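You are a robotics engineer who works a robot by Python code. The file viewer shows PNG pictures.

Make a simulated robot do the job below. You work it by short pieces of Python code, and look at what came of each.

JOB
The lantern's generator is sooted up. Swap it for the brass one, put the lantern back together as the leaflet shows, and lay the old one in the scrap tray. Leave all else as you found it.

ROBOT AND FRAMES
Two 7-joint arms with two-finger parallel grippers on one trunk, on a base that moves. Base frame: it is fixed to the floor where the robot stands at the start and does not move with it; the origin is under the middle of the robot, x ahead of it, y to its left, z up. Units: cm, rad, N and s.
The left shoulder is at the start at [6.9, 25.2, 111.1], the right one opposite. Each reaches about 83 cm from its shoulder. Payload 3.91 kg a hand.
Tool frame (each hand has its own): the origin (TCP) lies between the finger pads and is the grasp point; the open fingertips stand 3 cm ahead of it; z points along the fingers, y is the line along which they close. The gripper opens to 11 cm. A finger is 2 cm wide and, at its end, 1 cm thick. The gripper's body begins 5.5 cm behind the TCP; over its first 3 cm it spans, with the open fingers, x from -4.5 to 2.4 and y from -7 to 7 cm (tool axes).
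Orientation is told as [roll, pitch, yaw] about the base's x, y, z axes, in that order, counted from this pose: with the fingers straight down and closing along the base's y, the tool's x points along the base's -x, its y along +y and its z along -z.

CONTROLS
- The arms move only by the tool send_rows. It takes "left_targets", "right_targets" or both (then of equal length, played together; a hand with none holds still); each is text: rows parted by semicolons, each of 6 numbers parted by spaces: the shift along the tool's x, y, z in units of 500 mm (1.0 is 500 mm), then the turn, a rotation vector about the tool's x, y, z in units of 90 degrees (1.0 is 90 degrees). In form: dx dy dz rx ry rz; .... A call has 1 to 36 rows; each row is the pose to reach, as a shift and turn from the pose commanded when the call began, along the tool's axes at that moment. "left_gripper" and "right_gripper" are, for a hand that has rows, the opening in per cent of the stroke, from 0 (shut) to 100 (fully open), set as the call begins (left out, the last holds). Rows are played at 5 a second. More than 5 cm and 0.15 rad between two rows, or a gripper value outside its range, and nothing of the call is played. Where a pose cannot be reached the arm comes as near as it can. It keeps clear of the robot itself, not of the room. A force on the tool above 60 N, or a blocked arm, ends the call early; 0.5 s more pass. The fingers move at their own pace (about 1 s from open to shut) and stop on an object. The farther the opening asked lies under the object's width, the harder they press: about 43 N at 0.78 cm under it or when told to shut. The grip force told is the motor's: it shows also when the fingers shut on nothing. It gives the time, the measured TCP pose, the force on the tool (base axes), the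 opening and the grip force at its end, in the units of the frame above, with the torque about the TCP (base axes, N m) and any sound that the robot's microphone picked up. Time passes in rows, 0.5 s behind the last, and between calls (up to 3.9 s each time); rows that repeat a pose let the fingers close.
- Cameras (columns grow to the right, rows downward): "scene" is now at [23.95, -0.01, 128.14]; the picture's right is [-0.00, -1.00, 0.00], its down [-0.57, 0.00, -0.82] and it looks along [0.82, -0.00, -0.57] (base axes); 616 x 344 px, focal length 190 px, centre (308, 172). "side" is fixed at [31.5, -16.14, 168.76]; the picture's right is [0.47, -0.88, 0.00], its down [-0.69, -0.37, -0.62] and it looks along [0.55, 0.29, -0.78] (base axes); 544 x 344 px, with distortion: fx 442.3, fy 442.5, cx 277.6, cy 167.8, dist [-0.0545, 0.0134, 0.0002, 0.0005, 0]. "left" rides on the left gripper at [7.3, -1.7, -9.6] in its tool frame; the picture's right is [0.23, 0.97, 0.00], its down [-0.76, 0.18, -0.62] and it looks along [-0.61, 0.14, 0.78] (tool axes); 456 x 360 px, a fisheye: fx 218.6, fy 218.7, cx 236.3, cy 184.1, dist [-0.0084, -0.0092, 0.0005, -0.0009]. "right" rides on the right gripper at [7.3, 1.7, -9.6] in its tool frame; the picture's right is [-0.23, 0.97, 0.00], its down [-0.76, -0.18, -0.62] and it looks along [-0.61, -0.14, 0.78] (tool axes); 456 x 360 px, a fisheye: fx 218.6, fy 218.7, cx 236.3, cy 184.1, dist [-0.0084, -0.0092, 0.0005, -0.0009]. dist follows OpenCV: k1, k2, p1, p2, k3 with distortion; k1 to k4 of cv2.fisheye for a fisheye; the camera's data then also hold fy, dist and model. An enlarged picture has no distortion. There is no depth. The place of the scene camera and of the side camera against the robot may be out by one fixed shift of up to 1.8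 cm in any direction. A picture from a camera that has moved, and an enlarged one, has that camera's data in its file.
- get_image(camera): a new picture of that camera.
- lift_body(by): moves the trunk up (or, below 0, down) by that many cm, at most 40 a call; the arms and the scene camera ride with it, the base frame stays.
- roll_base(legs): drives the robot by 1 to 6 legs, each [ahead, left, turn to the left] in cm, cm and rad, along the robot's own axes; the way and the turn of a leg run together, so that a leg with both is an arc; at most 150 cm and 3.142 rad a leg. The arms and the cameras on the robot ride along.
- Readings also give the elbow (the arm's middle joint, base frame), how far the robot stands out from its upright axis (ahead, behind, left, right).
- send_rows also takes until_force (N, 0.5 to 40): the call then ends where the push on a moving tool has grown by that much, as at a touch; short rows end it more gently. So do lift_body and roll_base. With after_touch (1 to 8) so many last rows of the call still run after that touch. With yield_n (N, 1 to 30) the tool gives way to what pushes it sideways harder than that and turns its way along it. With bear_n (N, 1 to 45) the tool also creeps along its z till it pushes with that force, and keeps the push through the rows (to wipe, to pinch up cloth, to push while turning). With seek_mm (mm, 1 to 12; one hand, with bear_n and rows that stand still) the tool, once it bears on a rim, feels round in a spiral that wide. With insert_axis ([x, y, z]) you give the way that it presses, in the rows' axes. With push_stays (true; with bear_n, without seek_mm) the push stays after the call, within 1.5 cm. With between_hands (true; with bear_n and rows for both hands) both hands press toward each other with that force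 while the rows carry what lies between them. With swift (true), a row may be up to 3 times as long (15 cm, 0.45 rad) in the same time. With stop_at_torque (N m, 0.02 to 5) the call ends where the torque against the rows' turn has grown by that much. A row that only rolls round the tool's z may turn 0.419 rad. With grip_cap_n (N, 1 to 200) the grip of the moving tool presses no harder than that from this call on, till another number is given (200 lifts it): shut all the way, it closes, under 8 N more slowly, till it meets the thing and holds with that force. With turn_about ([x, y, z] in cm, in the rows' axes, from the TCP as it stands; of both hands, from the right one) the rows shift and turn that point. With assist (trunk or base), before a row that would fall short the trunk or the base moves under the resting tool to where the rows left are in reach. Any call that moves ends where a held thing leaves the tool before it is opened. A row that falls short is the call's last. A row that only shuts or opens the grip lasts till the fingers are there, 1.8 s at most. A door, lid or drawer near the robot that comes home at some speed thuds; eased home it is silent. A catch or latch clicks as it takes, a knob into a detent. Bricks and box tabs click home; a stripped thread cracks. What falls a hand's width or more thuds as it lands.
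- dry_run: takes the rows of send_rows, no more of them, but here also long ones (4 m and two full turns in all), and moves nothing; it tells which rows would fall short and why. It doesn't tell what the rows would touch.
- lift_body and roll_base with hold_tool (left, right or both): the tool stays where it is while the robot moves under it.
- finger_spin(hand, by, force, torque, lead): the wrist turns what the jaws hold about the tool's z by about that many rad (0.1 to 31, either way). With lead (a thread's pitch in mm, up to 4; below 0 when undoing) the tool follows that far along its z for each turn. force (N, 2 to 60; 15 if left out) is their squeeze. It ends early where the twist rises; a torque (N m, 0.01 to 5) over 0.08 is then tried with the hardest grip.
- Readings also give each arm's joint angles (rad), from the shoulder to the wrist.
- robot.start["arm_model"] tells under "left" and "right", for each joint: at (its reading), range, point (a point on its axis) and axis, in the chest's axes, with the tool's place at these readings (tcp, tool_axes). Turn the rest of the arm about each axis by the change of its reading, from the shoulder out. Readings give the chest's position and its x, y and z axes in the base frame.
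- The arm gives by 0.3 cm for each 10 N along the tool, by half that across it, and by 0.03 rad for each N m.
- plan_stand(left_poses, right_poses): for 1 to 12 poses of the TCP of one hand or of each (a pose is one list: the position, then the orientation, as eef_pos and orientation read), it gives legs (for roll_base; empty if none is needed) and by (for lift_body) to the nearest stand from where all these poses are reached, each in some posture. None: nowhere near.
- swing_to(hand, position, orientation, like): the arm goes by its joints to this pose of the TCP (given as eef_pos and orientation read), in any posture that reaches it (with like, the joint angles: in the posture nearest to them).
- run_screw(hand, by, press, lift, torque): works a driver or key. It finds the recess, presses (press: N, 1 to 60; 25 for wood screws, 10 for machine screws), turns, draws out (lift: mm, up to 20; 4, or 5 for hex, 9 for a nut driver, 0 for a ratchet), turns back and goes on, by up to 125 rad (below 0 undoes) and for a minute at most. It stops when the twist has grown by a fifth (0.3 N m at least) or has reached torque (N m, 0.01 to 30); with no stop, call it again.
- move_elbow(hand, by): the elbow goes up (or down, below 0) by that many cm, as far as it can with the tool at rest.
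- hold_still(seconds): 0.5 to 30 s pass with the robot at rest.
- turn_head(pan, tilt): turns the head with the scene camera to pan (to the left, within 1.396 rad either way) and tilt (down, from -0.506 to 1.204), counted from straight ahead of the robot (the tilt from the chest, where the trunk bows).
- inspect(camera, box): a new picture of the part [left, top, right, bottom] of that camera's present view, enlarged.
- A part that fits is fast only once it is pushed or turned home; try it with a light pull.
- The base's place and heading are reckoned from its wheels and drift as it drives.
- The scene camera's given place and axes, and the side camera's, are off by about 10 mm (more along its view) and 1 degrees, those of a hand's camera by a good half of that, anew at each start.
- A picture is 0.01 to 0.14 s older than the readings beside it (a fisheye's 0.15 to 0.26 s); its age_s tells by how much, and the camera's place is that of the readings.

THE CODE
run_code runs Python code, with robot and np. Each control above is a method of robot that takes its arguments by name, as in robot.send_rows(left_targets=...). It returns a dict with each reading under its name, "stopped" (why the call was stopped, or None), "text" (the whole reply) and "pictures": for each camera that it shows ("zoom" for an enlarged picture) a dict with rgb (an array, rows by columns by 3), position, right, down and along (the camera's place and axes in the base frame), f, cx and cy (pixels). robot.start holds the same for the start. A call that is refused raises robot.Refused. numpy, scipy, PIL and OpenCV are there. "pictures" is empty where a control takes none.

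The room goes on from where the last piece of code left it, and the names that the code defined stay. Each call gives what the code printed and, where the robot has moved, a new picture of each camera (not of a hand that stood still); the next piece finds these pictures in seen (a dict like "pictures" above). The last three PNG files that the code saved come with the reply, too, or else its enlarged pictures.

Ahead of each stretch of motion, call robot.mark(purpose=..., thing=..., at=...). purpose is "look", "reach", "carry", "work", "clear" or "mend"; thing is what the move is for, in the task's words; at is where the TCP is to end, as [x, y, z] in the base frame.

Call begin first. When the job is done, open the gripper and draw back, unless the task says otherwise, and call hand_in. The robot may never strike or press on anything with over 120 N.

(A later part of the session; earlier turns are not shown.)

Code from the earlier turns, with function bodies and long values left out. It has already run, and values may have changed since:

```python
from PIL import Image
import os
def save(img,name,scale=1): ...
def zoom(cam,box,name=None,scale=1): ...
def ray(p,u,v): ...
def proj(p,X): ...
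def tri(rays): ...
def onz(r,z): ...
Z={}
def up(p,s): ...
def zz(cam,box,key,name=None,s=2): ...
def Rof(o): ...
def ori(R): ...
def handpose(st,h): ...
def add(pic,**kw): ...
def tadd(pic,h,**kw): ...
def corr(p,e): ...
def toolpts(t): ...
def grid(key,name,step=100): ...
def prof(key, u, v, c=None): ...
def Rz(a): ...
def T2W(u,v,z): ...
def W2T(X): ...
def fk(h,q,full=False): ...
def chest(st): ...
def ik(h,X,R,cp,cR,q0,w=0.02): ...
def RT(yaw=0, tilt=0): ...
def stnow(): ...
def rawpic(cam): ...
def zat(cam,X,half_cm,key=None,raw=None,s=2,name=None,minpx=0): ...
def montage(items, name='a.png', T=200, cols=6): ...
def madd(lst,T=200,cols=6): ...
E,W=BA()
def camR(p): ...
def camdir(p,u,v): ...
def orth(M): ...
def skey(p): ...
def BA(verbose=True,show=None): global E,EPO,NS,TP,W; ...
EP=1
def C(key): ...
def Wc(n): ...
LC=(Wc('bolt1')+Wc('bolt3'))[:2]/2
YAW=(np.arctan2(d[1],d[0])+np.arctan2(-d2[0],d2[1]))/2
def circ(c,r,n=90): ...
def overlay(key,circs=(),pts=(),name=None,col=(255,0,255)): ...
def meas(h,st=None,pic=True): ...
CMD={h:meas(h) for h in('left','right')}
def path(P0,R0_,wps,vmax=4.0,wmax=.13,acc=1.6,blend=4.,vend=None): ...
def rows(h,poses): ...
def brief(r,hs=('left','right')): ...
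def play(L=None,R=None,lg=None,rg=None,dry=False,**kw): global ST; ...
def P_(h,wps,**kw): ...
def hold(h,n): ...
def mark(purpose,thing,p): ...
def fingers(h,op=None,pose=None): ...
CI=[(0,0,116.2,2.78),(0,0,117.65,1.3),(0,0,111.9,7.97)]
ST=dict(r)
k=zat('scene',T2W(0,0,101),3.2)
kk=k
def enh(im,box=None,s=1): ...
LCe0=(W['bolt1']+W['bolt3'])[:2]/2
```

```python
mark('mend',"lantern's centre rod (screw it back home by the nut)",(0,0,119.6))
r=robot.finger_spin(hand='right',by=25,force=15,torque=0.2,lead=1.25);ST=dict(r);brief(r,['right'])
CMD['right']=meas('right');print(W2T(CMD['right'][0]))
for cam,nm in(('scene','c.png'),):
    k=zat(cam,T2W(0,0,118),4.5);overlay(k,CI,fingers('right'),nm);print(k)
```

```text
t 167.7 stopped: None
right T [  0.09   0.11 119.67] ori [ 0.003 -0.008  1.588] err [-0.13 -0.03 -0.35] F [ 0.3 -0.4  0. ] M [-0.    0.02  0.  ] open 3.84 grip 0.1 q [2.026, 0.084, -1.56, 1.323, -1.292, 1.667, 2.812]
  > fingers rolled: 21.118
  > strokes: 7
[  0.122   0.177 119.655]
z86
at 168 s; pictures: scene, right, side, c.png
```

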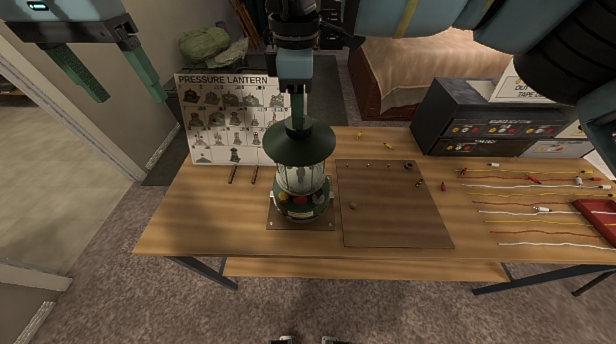

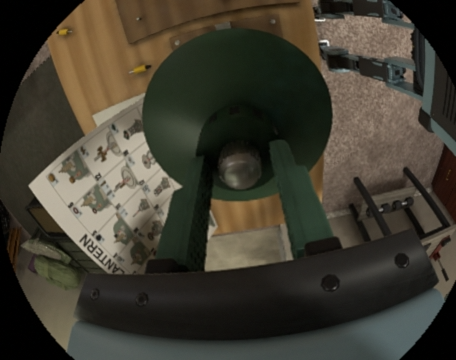

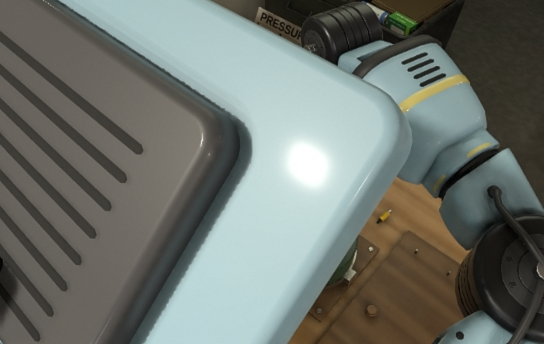

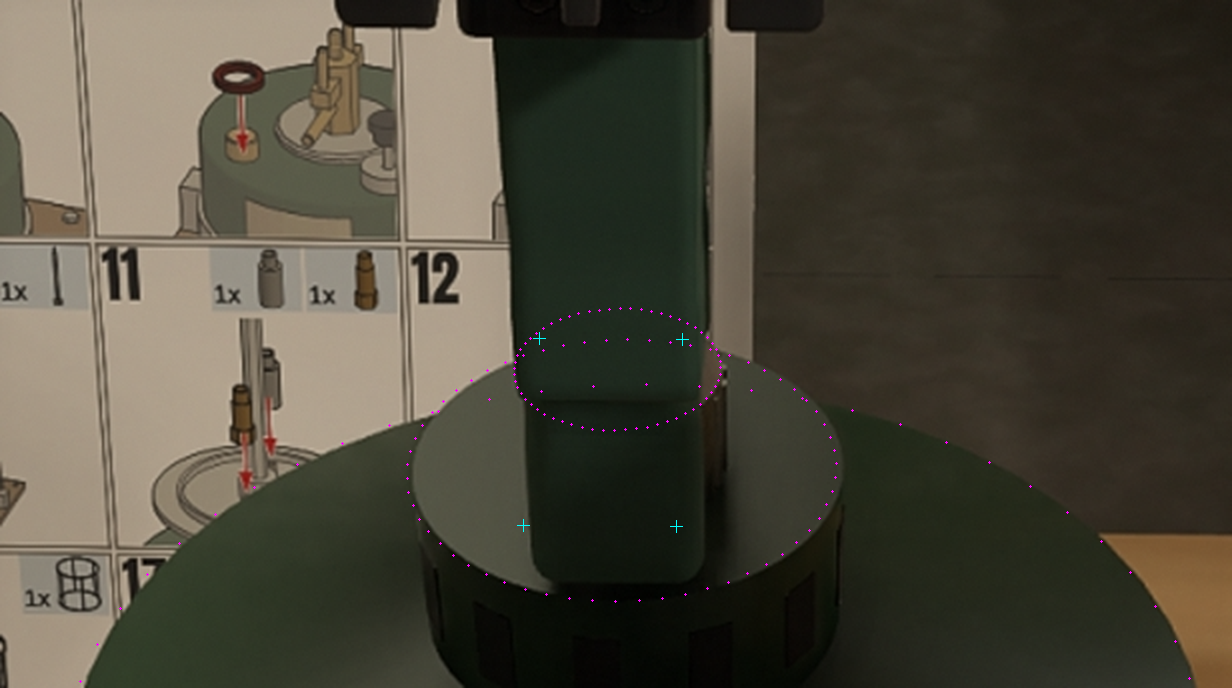

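```python
r=robot.finger_spin(hand='right',by=4,force=15,torque=0.25,lead=1.25);ST=dict(r);brief(r,['right'])
CMD['right']=meas('right');print(W2T(CMD['right'][0]))
for cam,nm in(('scene','c.png'),):
    k=zat(cam,T2W(0,0,118),4.5);overlay(k,CI,fingers('right'),nm);print(k)
```

```text
t 193.3 stopped: None
right T [  0.09  -0.08 119.73] ori [-0.012 -0.001 -2.403] err [-0.03 -0.25  0.08] F [-0.  -0.7 -0.8] M [-0.03  0.   -0.02] open 3.83 grip 0.1 q [1.923, 0.08, -1.414, 1.326, -1.417, 1.775, 0.545]
  > fingers rolled: 3.997
  > strokes: 3
[  0.063   0.001 119.667]
z87
at 193 s; pictures: scene, right, side, c.png
```

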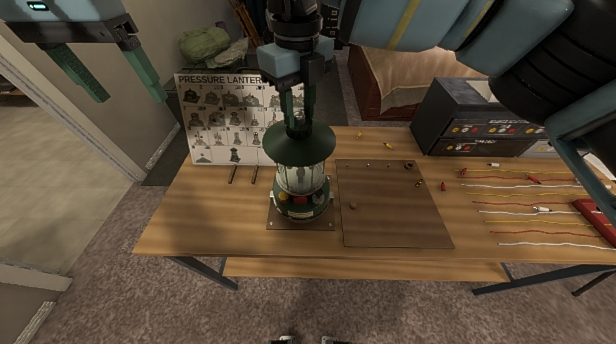

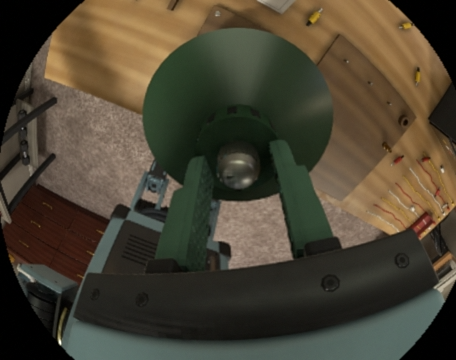

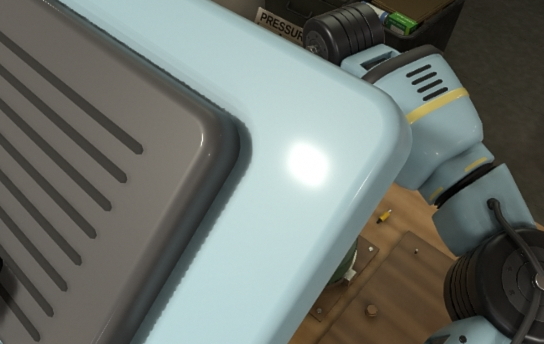

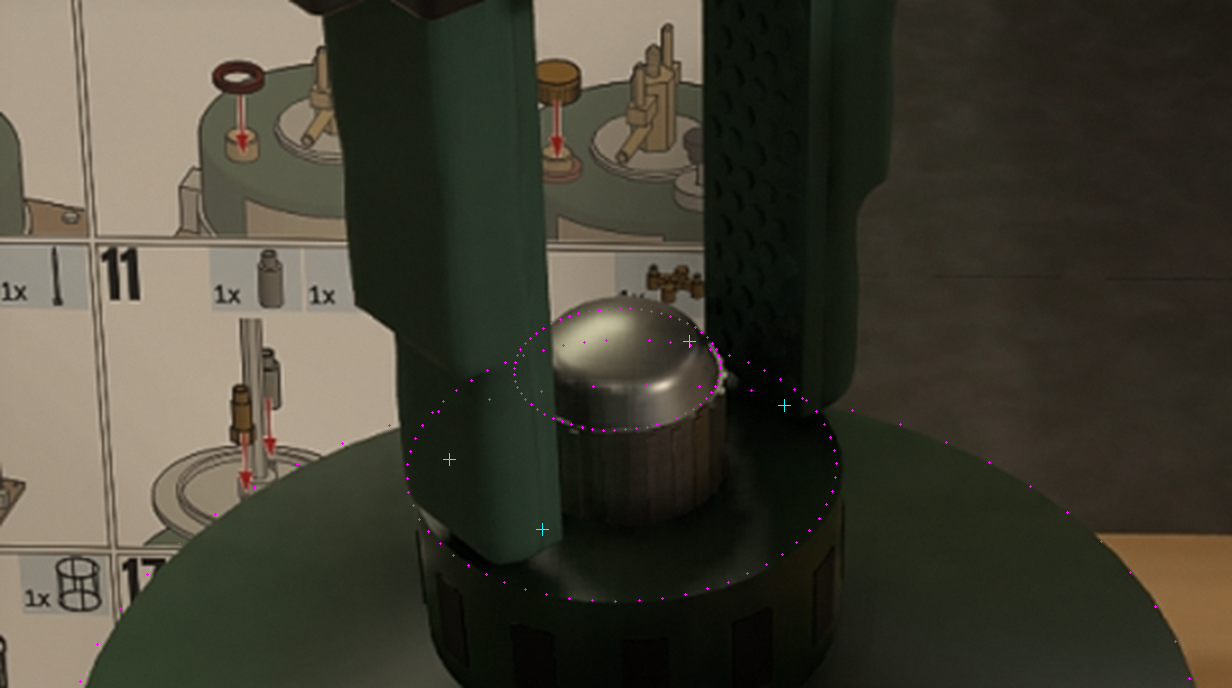

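```python
def yawof(h): return ori(Rz(-YAW)@CMD[h][1])[2]
y0=yawof('right')
a=P_('right',[((.12,.15,119.65),RT(y0))]);r=play(None,a+[a[-1]]*5,rg=0,grip_cap_n=40)
P=CMD['right'][0]
r=play(None,[(P,RT(y0-.05*i)) for i in range(1,13)],stop_at_torque=0.22);print(y0,yawof('right'))
```

```text
t 194.6 stopped: None
right T [  0.06   0.14 119.57] ori [-0.006 -0.007 -2.406] err [-0.06 -0.01 -0.08] F [ 0.6 -0.4 -0.2] M [-0.    0.02 -0.01] open 2.26 grip 43.9 q [1.927, 0.068, -1.419, 1.312, -1.419, 1.78, 0.543]
  > right joints allow a turn about the tool's z of: [2.443, -3.491]
t 197.9 stopped: stopped in row 7 (right hand): the torque grew by the amount asked; the commanded pose is now the measured one
right T [  0.06   0.12 119.57] ori [-0.002  0.    -2.683] err [-0.06 -0.03 -0.08] F [0.1 0.3 0.1] M [ 0.02  0.   -0.07] open 2.26 grip 43.7 q [1.936, 0.073, -1.429, 1.321, -1.414, 1.766, 0.822]
  > right joints allow a turn about the tool's z of: [2.618, -3.84]
  > stopped in row 7 (right hand): the torque grew by the amount asked; the commanded pose is now the measured one
-2.4042703691216847 -2.6832116865115934
at 198 s; pictures: scene, right, side
```

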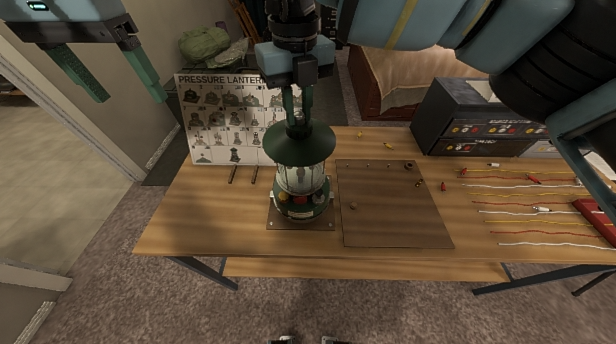

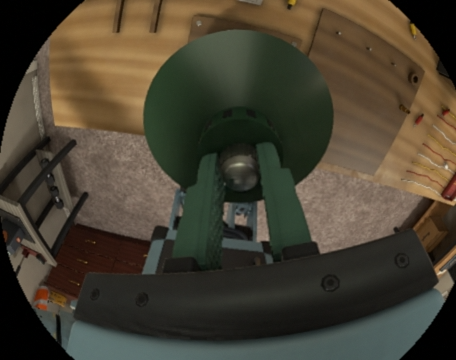

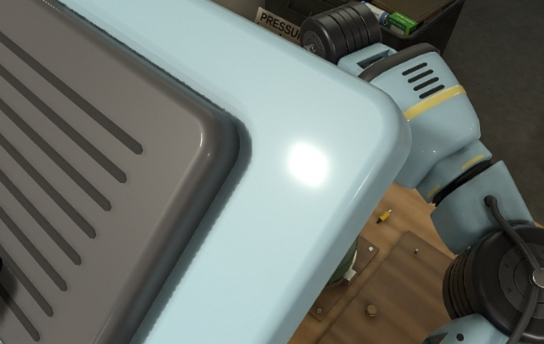

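```python
k=zat('scene',T2W(0,0,118),4.5);overlay(k,CI,fingers('right'),'a.png');print(k)
k=zat('right',T2W(0,0,118),4.5);overlay(k,CI,fingers('right'),'b.png');print(k)
print(ST['text'])
```

```text
z88
z89
time_s: 197.9
left_eef_pos: [74.26, 25.73, 125.94]
left_orientation: [-0.002, 0.001, -0.229]
left_contact_force: [-0.2, -0.4, -0.5]
left_wrist_torque: [0.0, 0.0, -0.02]
left_opening: 8.31
left_grasp_force: 0.0
left_joint angles: [2.19, 0.935, -1.559, 1.784, -1.216, 1.874, -2.236]
left_elbow: [59.49, 50.6, 134.81]
right_eef_pos: [72.38, -0.47, 119.57]
right_orientation: [-0.002, 0.0, -2.914]
right_contact_force: [0.2, 0.3, 0.1]
right_wrist_torque: [0.02, 0.0, -0.07]
right_opening: 2.26
right_grasp_force: 43.7
right_joint angles: [1.936, 0.073, -1.429, 1.321, -1.414, 1.766, 0.822]
right_elbow: [54.68, -25.0, 131.99]
right joints allow a turn about the tool's z of: [2.618, -3.84]
trunk travel left (down, up): [-50.4, 1.0]
robot x, y, heading: [27.59, 6.56, -0.233]
stands out: [55.1, 28.0, 57.0, 31.7]
chest position: [26.77, 6.69, 125.5]
chest axes: [[0.9607, -0.2228, -0.1658], [0.2259, 0.9741, 0.0], [0.1615, -0.0374, 0.9862]]
head pan, tilt: [-0.002, 0.901]
stopped in row 7 (right hand): the torque grew by the amount asked; the commanded pose is now the measured one
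at 198 s; pictures: a.png, b.png
```

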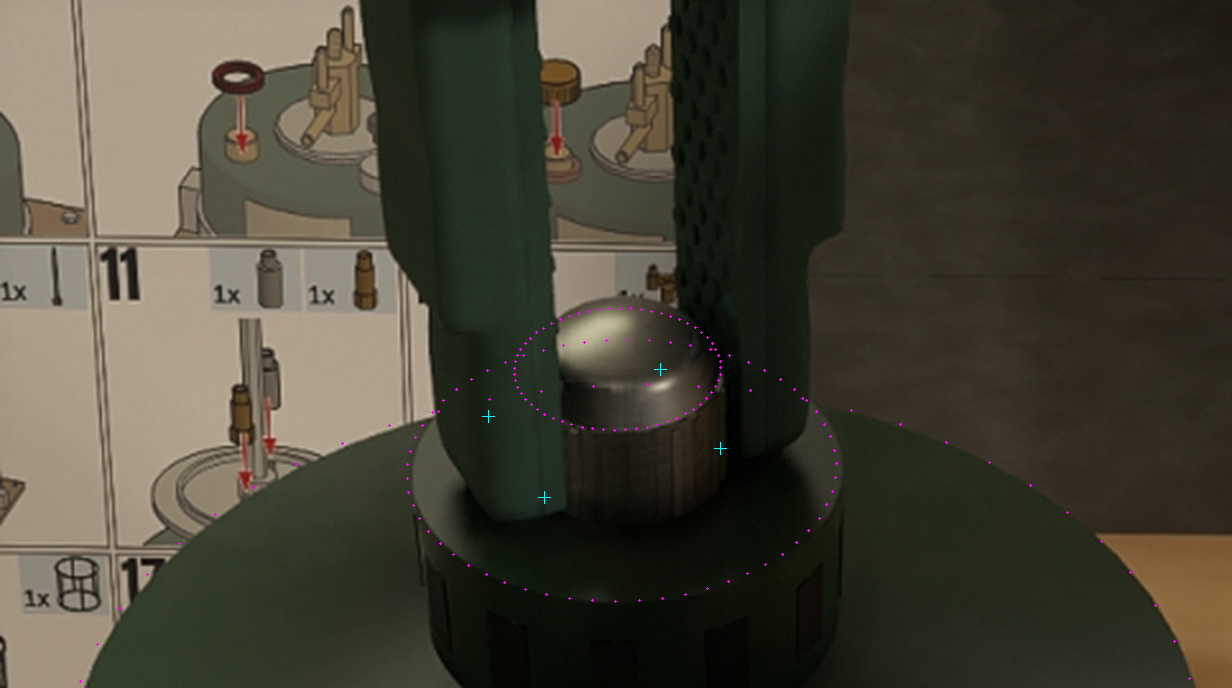

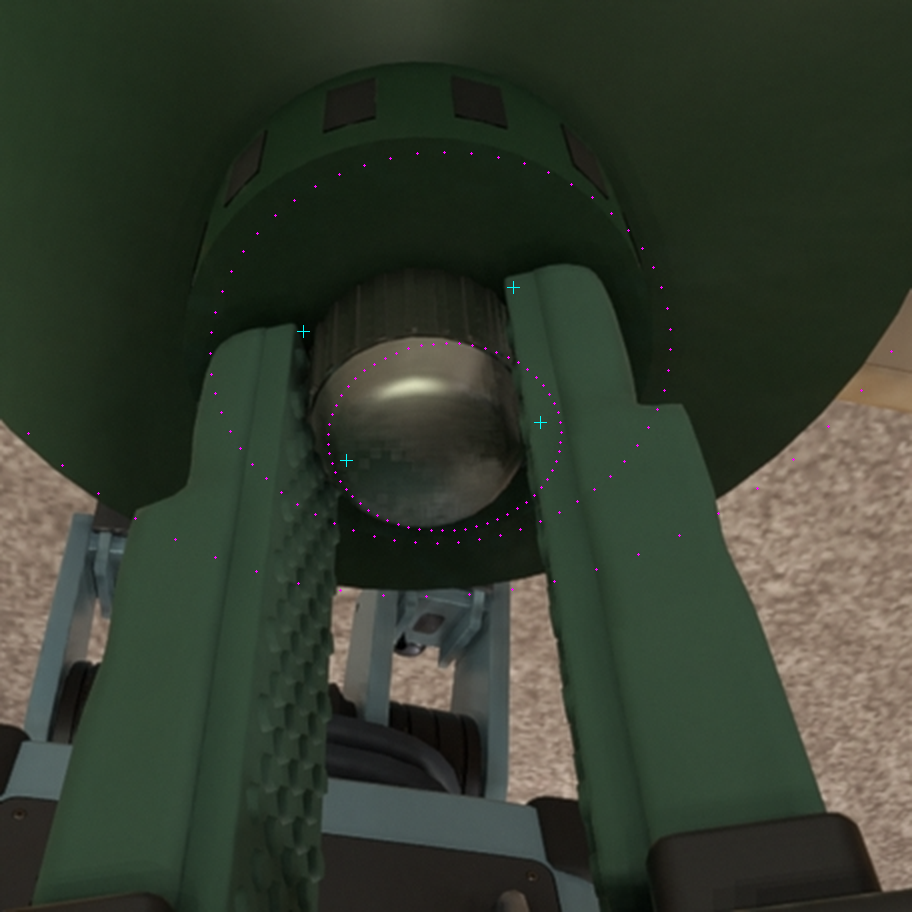

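```python
def tcp_for(G,R,d): return tuple(np.array(G,float)-d*(Rz(-YAW)@R)[:,2])
RH=RT(-0.9,1.45);G=(0,0,115.05)
cp,cR=chest(ST)
print(ik('left',T2W(*tcp_for(G,RH,1.8)),RH,cp,cR,np.array(ST['left_joint angles'])))
L_=P_('left',[((-10,15,119),RT(-0.8,1.3),5),(tcp_for(G,RH,7.5),RH)])
L2=P_('left',[((-10,15,119),RT(-0.8,1.3),5),(tcp_for(G,RH,7.5),RH),(tcp_for(G,RH,1.8),RH)])
play(L2,None,dry=True)
```

```text
(array([ 0.944,  0.756, -0.936,  2.265, -2.648,  0.586, -2.529]), np.float64(0.003208170958484704), np.float64(0.21455955610608068))
18 left hand would fall short: row 10, 11, 12, 13, 14, 15 (row 10: joint 4 at its end (1 is at the shoulder); short by 1.0 cm and 0.105 rad; another posture of the arm reaches the last pose; with assist the robot looks for a place from which the rows are in reach)
at 198 s; pictures: scene, side
```

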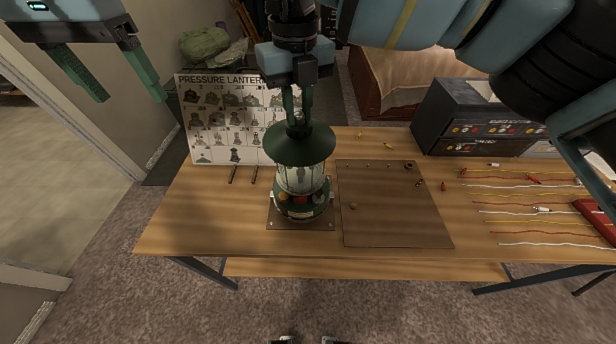

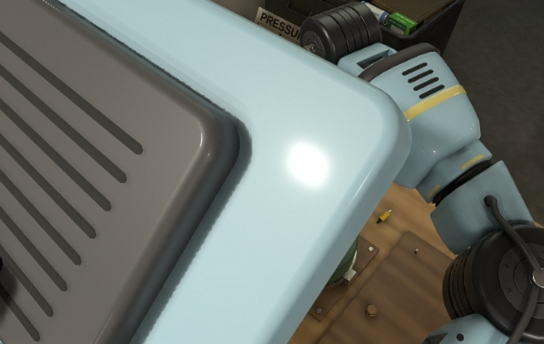

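```python
for yw in(-1.2,-1.4,-1.57):
    RH=RT(yw,1.45)
    q=ik('left',T2W(*tcp_for(G,RH,1.8)),RH,cp,cR,np.array(ST['left_joint angles']));print(yw,q)
    L2=P_('left',[(tcp_for((0,0,116.5),RH,15),RT(yw,1.4),5),(tcp_for(G,RH,7.5),RH),(tcp_for(G,RH,1.8),RH)])
    play(L2,None,dry=True)
```

```text
-1.2 (array([ 1.619,  0.908, -1.675,  2.086, -2.369, -0.018, -2.506]), np.float64(0.001033322806760479), np.float64(0.42742759942929487))
20 left hand would fall short: row 12, 13, 14, 15, 16, 17, 18 (row 12: joint 7 at its end (1 is at the shoulder); short by 0.4 cm and 0.052 rad; another posture of the arm reaches the last pose; with assist the robot looks for a place from which the rows are in reach)
-1.4 (array([ 1.947,  0.808, -2.077,  1.935, -2.469, -0.4  , -2.309]), np.float64(0.0014674354220419543), np.float64(0.3933618691866432))
21 left hand would fall short: row 11, 12, 13, 14, 15, 16, 17, 18, 19, 20, 21 (row 11: joint 7 at its end (1 is at the shoulder); short by 0.7 cm and 0.105 rad; another posture of the arm reaches the last pose; with assist the robot looks for a place from which the rows are in reach)
-1.57 (array([ 2.017,  0.715, -2.189,  1.791, -2.578, -0.659, -2.184]), np.float64(0.0015483676967109861), np.float64(0.2844367744727352))
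21 left hand would fall short: row 11, 12, 13, 14, 15, 16, 17, 18, 19, 20, 21 (row 11: joint 7 at its end (1 is at the shoulder); short by 0.9 cm and 0.14 rad; another posture of the arm reaches the last pose; with assist the robot looks for a place from which the rows are in reach)
at 198 s; pictures: scene, side
```

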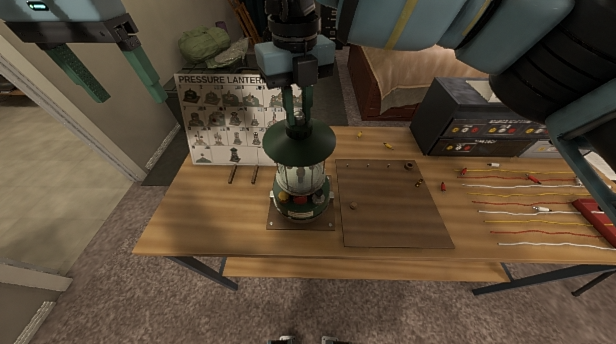

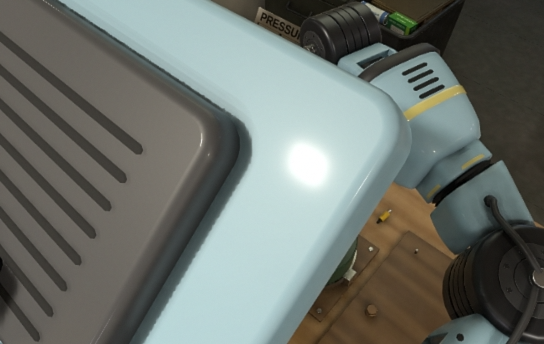

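```python
for yw,tl in((-0.7,1.4),(-0.85,1.4),(-1.0,1.4)):
    RH=RT(yw,tl)
    q=ik('left',T2W(*tcp_for(G,RH,1.8)),RH,cp,cR,np.array(ST['left_joint angles']));print(yw,q)
    L2=P_('left',[((-5,15,121),RT(yw*.7,tl*.8),5),(tcp_for((0,0,115.3),RH,7.5),RT(yw,tl-.05)),(tcp_for(G,RH,1.8),RH)])
    play(L2,None,dry=True)
```

```text
-0.7 (array([ 0.837,  0.598, -0.835,  2.346, -2.862,  0.936, -2.465]), np.float64(0.00515372606440576), np.float64(3.9968028886505635e-15))
16 left hand would fall short: row 10, 11, 12, 13, 14 (row 10: joint 4 at its end (1 is at the shoulder); short by 0.5 cm and 0.035 rad; another posture of the arm reaches the last pose; with assist the robot looks for a place from which the rows are in reach)
-0.85 (array([ 0.971,  0.738, -0.945,  2.292, -2.682,  0.705, -2.473]), np.float64(0.003489398558525767), np.float64(0.18038345381844012))
16 left hand would fall short: row 11 (row 11: joint 4 at its end (1 is at the shoulder); short by 0.9 cm and 0.052 rad; another posture of the arm reaches the last pose; with assist the robot looks for a place from which the rows are in reach)
-1.0 (array([ 1.203,  0.859, -1.181,  2.217, -2.512,  0.435, -2.494]), np.float64(0.002479367959885583), np.float64(0.2960426192363812))
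17 every row is in reach
at 198 s; pictures: scene, side
```

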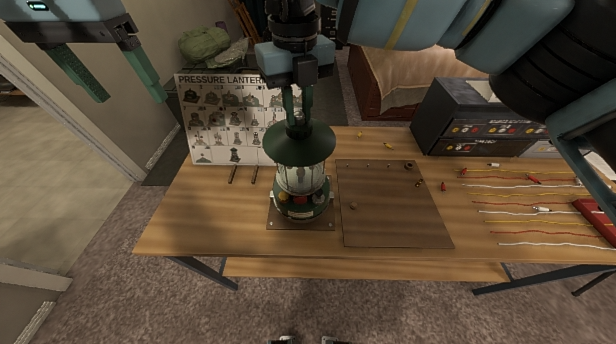

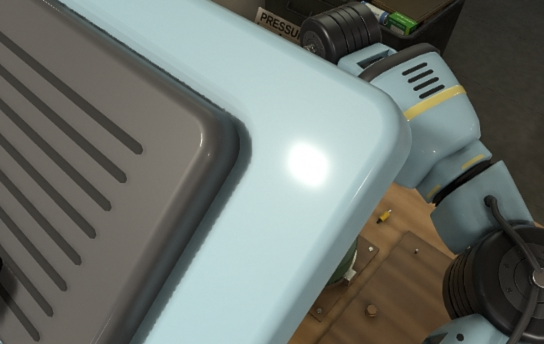

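```python
mark('reach',"lantern's hood (steady it)",tcp_for(G,RH,1.8))
r=play(P_('left',[((-5,15,121),RT(yw*.7,tl*.8),5),(tcp_for((0,0,115.3),RH,7.5),RT(yw,tl-.05))]),None,lg=70)
CI=[(0,0,116.2,2.78),(0,0,113.8,2.78),(0,0,117.65,1.3),(0,0,111.9,7.97)]
k=zat('scene',T2W(0,2,116),6);overlay(k,CI,fingers('left'),'a.png');print(k)
k=zat('left',T2W(0,0,115),6);overlay(k,CI,fingers('left'),'b.png');print(k)
```

```text
t 201.4 stopped: None
left T [ -4.01   6.17 116.66] ori [ 0.007 -1.353 -0.998] err [-0.02 -0.05  0.09] F [ 0.3  0.8 -0.3] M [0.01 0.01 0.01] open 7.73 grip 0.0 q [1.518, 1.087, -1.471, 2.36, -2.597, 0.349, -2.234]
  > left joints allow a turn about the tool's z of: [1.047, -6.283]
z90
z91
at 201 s; pictures: scene, left, side, a.png, b.png
```

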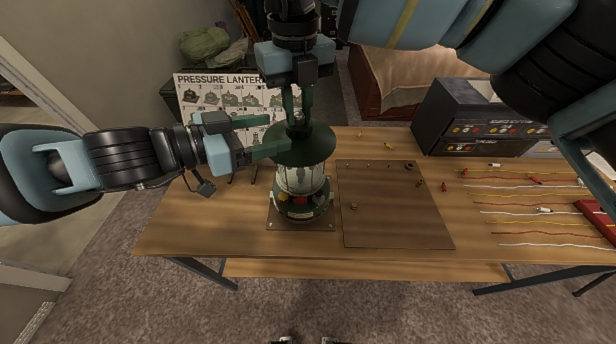

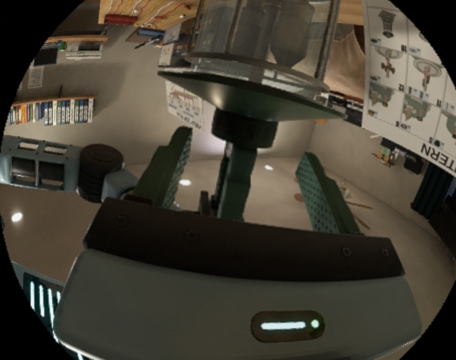

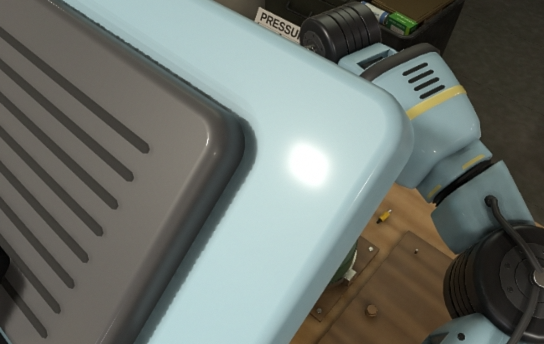

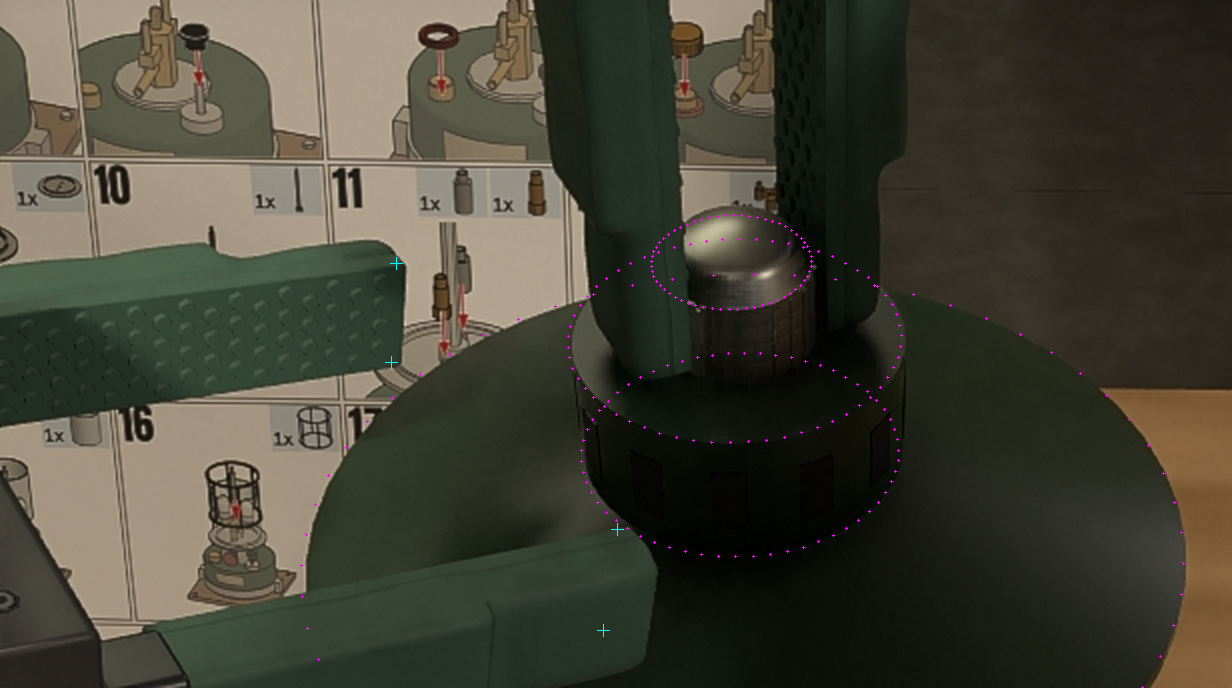

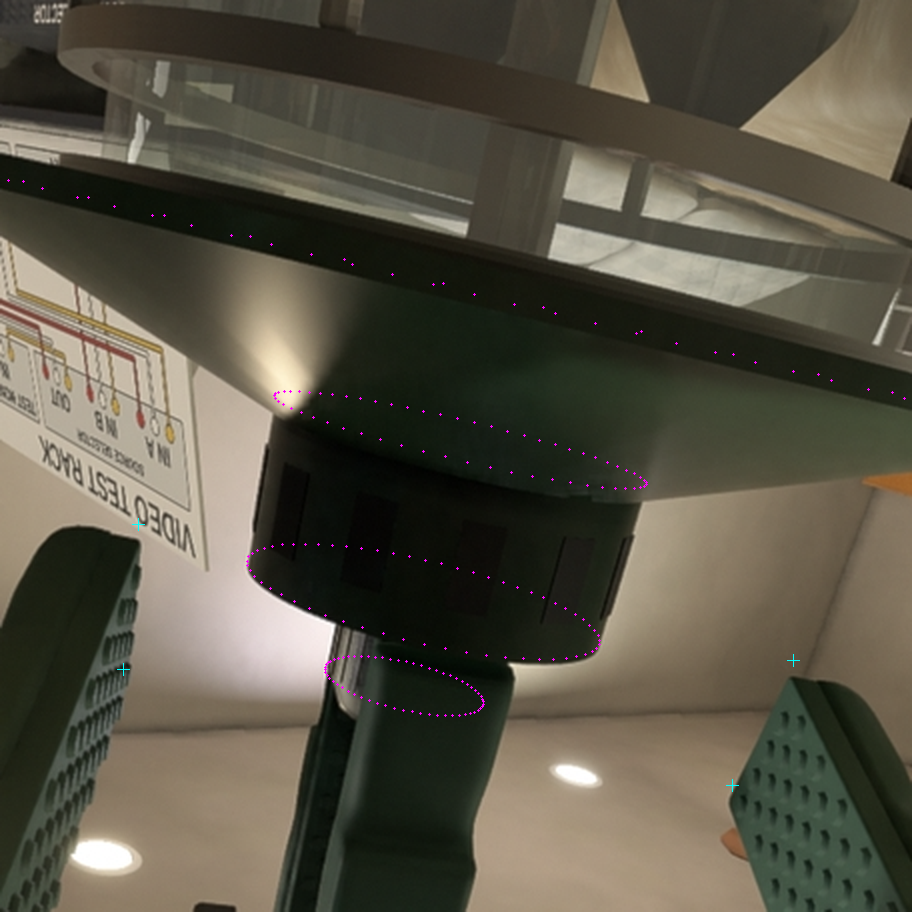

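```python
p=zz('left',[160,0,360,130],'l_side1','a.png');p['st']=stnow();p['ep']=EP
G=(0,0,115.15)
a=P_('left',[(tcp_for(G,RH,1.8),RH)],acc=1.0)
r=play(a,None)
mark('work',"lantern's hood (hold it against the turn)",tcp_for(G,RH,1.8))
r=play(hold('left',4),None,lg=0,grip_cap_n=30)
k=zat('scene',T2W(0,2,116),6);overlay(k,CI,fingers('left'),'b.png');print(k);brief(r)
```

```text
t 202.9 stopped: None
left T [ -0.91   1.6  115.68] ori [-0.008 -1.405 -0.994] err [0.05 0.11 0.22] F [-0.5  0.4 -0.4] M [ 0.01  0.02 -0.01] open 7.73 grip 0.0 q [1.276, 0.874, -1.258, 2.217, -2.581, 0.408, -2.389]
  > left joints allow a turn about the tool's z of: [0.873, -5.236]
t 204.8 stopped: None
left T [ -0.86   1.6  115.68] ori [-0.001 -1.402 -0.989] err [0.1  0.11 0.22] F [2.5 1.7 0.6] M [-0.01 -0.01  0.08] open 5.25 grip 26.1 q [1.267, 0.869, -1.25, 2.22, -2.594, 0.422, -2.381]
  > left joints allow a turn about the tool's z of: [0.873, -5.236]
z92
t 204.8 stopped: None
left T [ -0.86   1.6  115.68] ori [-0.001 -1.402 -0.989] err [0.1  0.11 0.22] F [2.5 1.7 0.6] M [-0.01 -0.01  0.08] open 5.25 grip 26.1 q [1.267, 0.869, -1.25, 2.22, -2.594, 0.422, -2.381]
right T [  0.05   0.12 119.57] ori [-0.001 -0.001 -2.679] err [-0.08 -0.1  -0.03] F [-1.1 -0.7  0.5] M [ 0.02 -0.01 -0.03] open 2.26 grip 43.2 q [1.934, 0.073, -1.429, 1.321, -1.414, 1.766, 0.82]
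  > left joints allow a turn about the tool's z of: [0.873, -5.236]
at 205 s; pictures: scene, left, side, a.png, b.png
```

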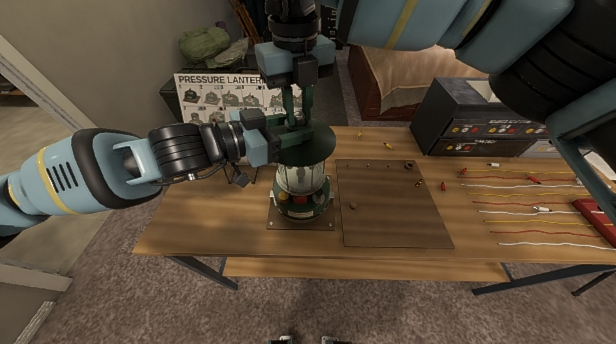

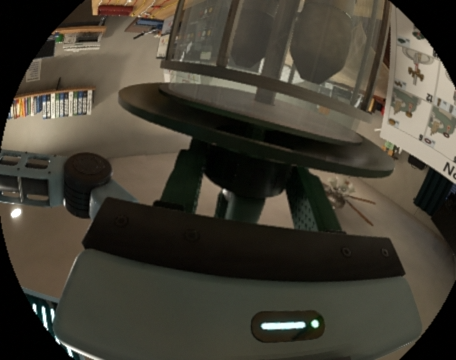

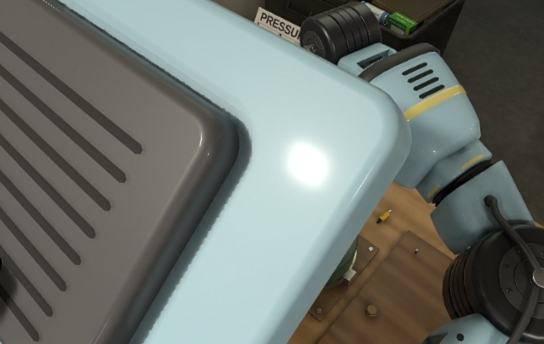

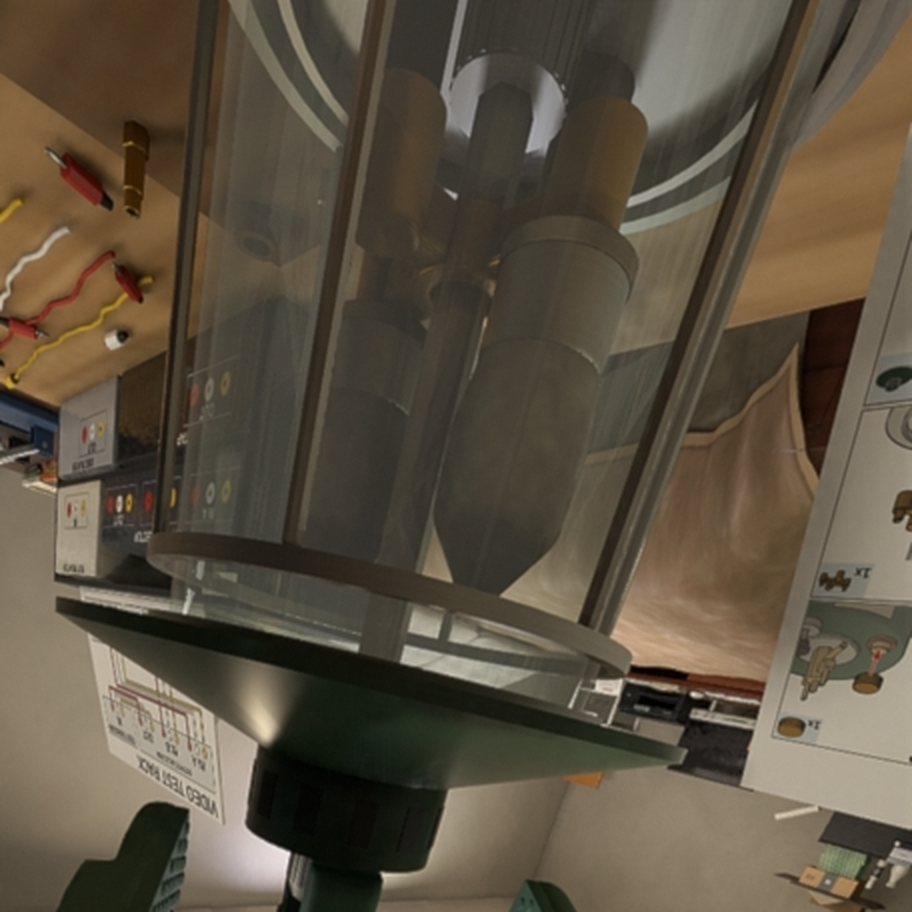

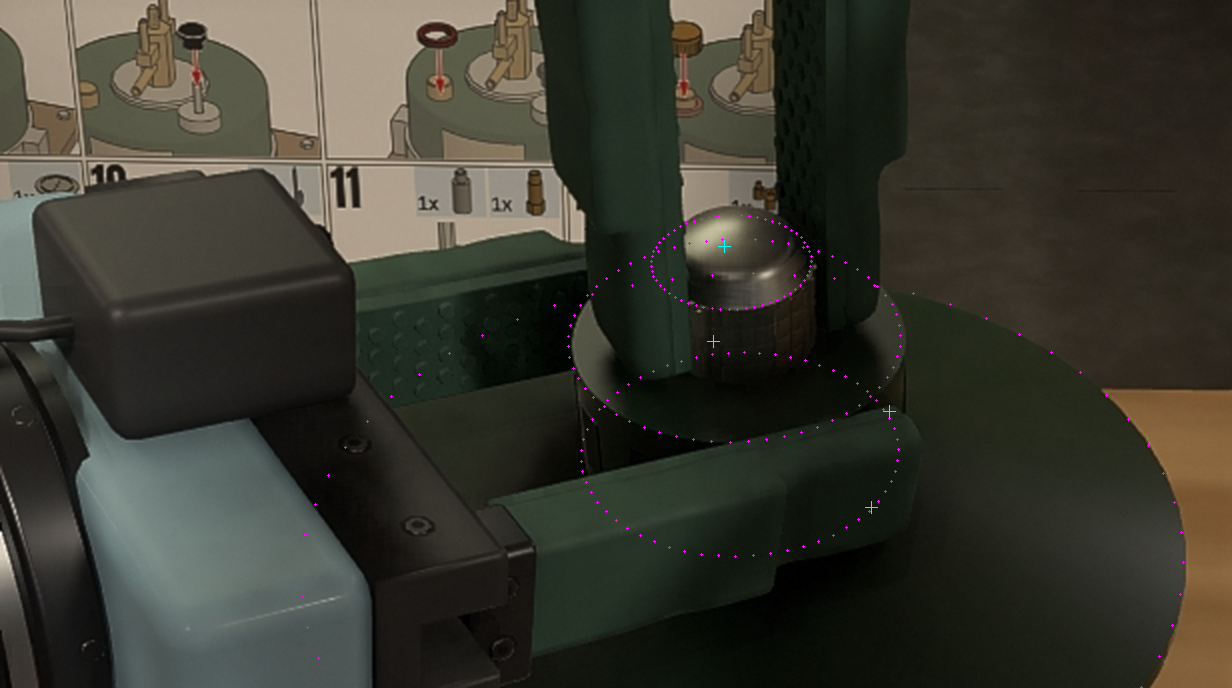

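```python
p=zz('left',[110,0,400,190],'l_side2','a.png');p['st']=stnow();p['ep']=EP
mark('work',"lantern's top nut (unscrew)",(0,0,119.7))
y0=yawof('right');P=T2W(.1,.17,119.6)
angs=np.cumsum([.04,.06,.08,.1,.12,.14,.14,.12])
r=play(None,[(P+[0,0,a*.02],RT(y0+a)) for a in angs],stop_at_torque=0.7);brief(r)
k=zat('scene',T2W(0,2,116),6);overlay(k,CI,[],'b.png')
```

```text
t 206.8 stopped: None
right T [  0.01   0.15 119.57] ori [-0.002  0.    -1.879] err [-0.09 -0.02 -0.05] F [-1.7  2.1 -0.4] M [-0.01 -0.03 -0.07] open 2.26 grip 42.7 q [1.948, 0.075, -1.45, 1.323, -1.395, 1.751, 0.019]
  > right joints allow a turn about the tool's z of: [3.316, -2.967]
t 206.8 stopped: None
left T [ -0.87   1.59 115.68] ori [-0.    -1.402 -0.991] err [0.09 0.1  0.22] F [ 2.8  1.9 -0.5] M [-0.   -0.03  0.14] open 5.25 grip 25.6 q [1.267, 0.869, -1.25, 2.22, -2.595, 0.424, -2.381]
right T [  0.01   0.15 119.57] ori [-0.002  0.    -1.879] err [-0.09 -0.02 -0.05] F [-1.7  2.1 -0.4] M [-0.01 -0.03 -0.07] open 2.26 grip 42.7 q [1.948, 0.075, -1.45, 1.323, -1.395, 1.751, 0.019]
  > right joints allow a turn about the tool's z of: [3.316, -2.967]
at 207 s; pictures: scene, right, side, a.png, b.png
```

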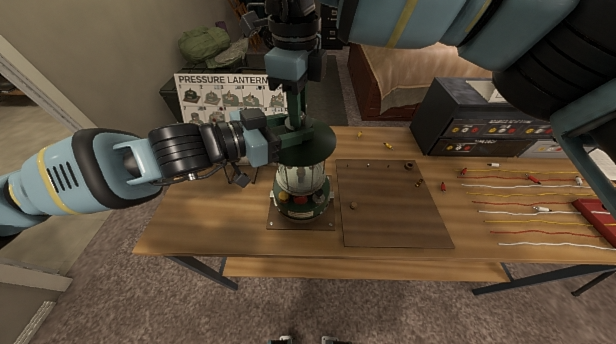

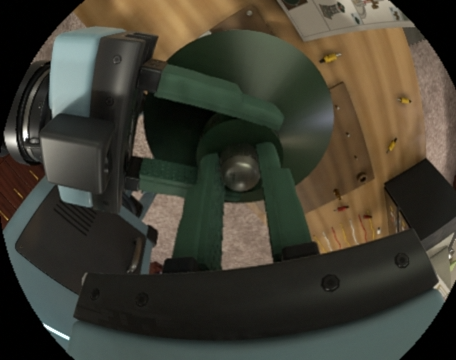

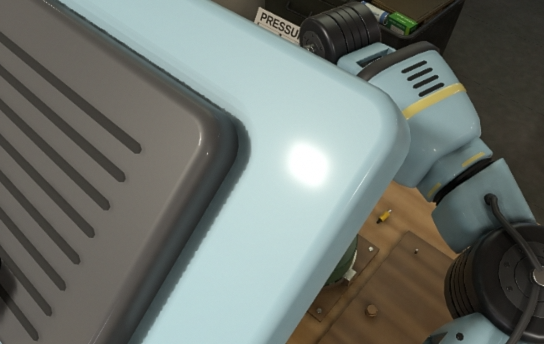

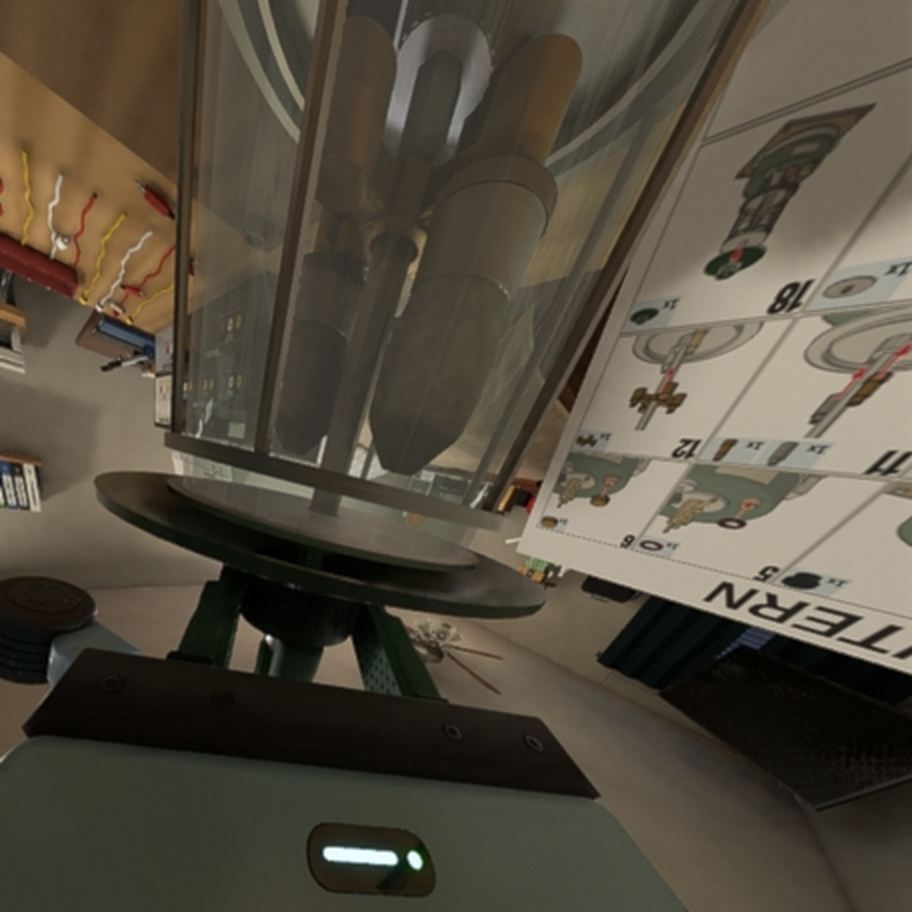

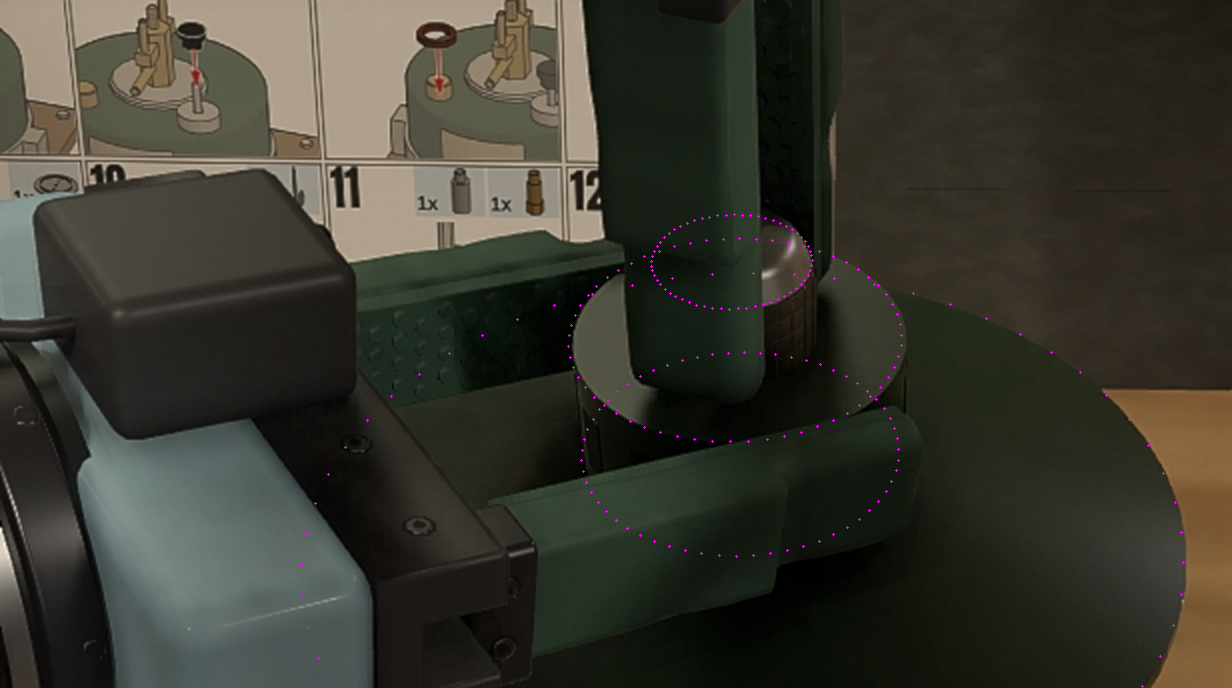

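```python
p=zz('left',[110,0,400,190],'l_side3');p['st']=stnow();p['ep']=EP
a=enh(Z['l_side2']['rgb'],(280,0,520,540),2);b=enh(Z['l_side3']['rgb'],(280,0,520,540),2)
M=Image.new('RGB',(960,1080));M.paste(a,(0,0));M.paste(b,(480,0));M.save('a.png')
p=zz('left',[245,0,305,110],'l_rod1');p['st']=stnow();p['ep']=EP;enh(p['rgb']).save('b.png')
```

```text
at 207 s; pictures: a.png, b.png
```

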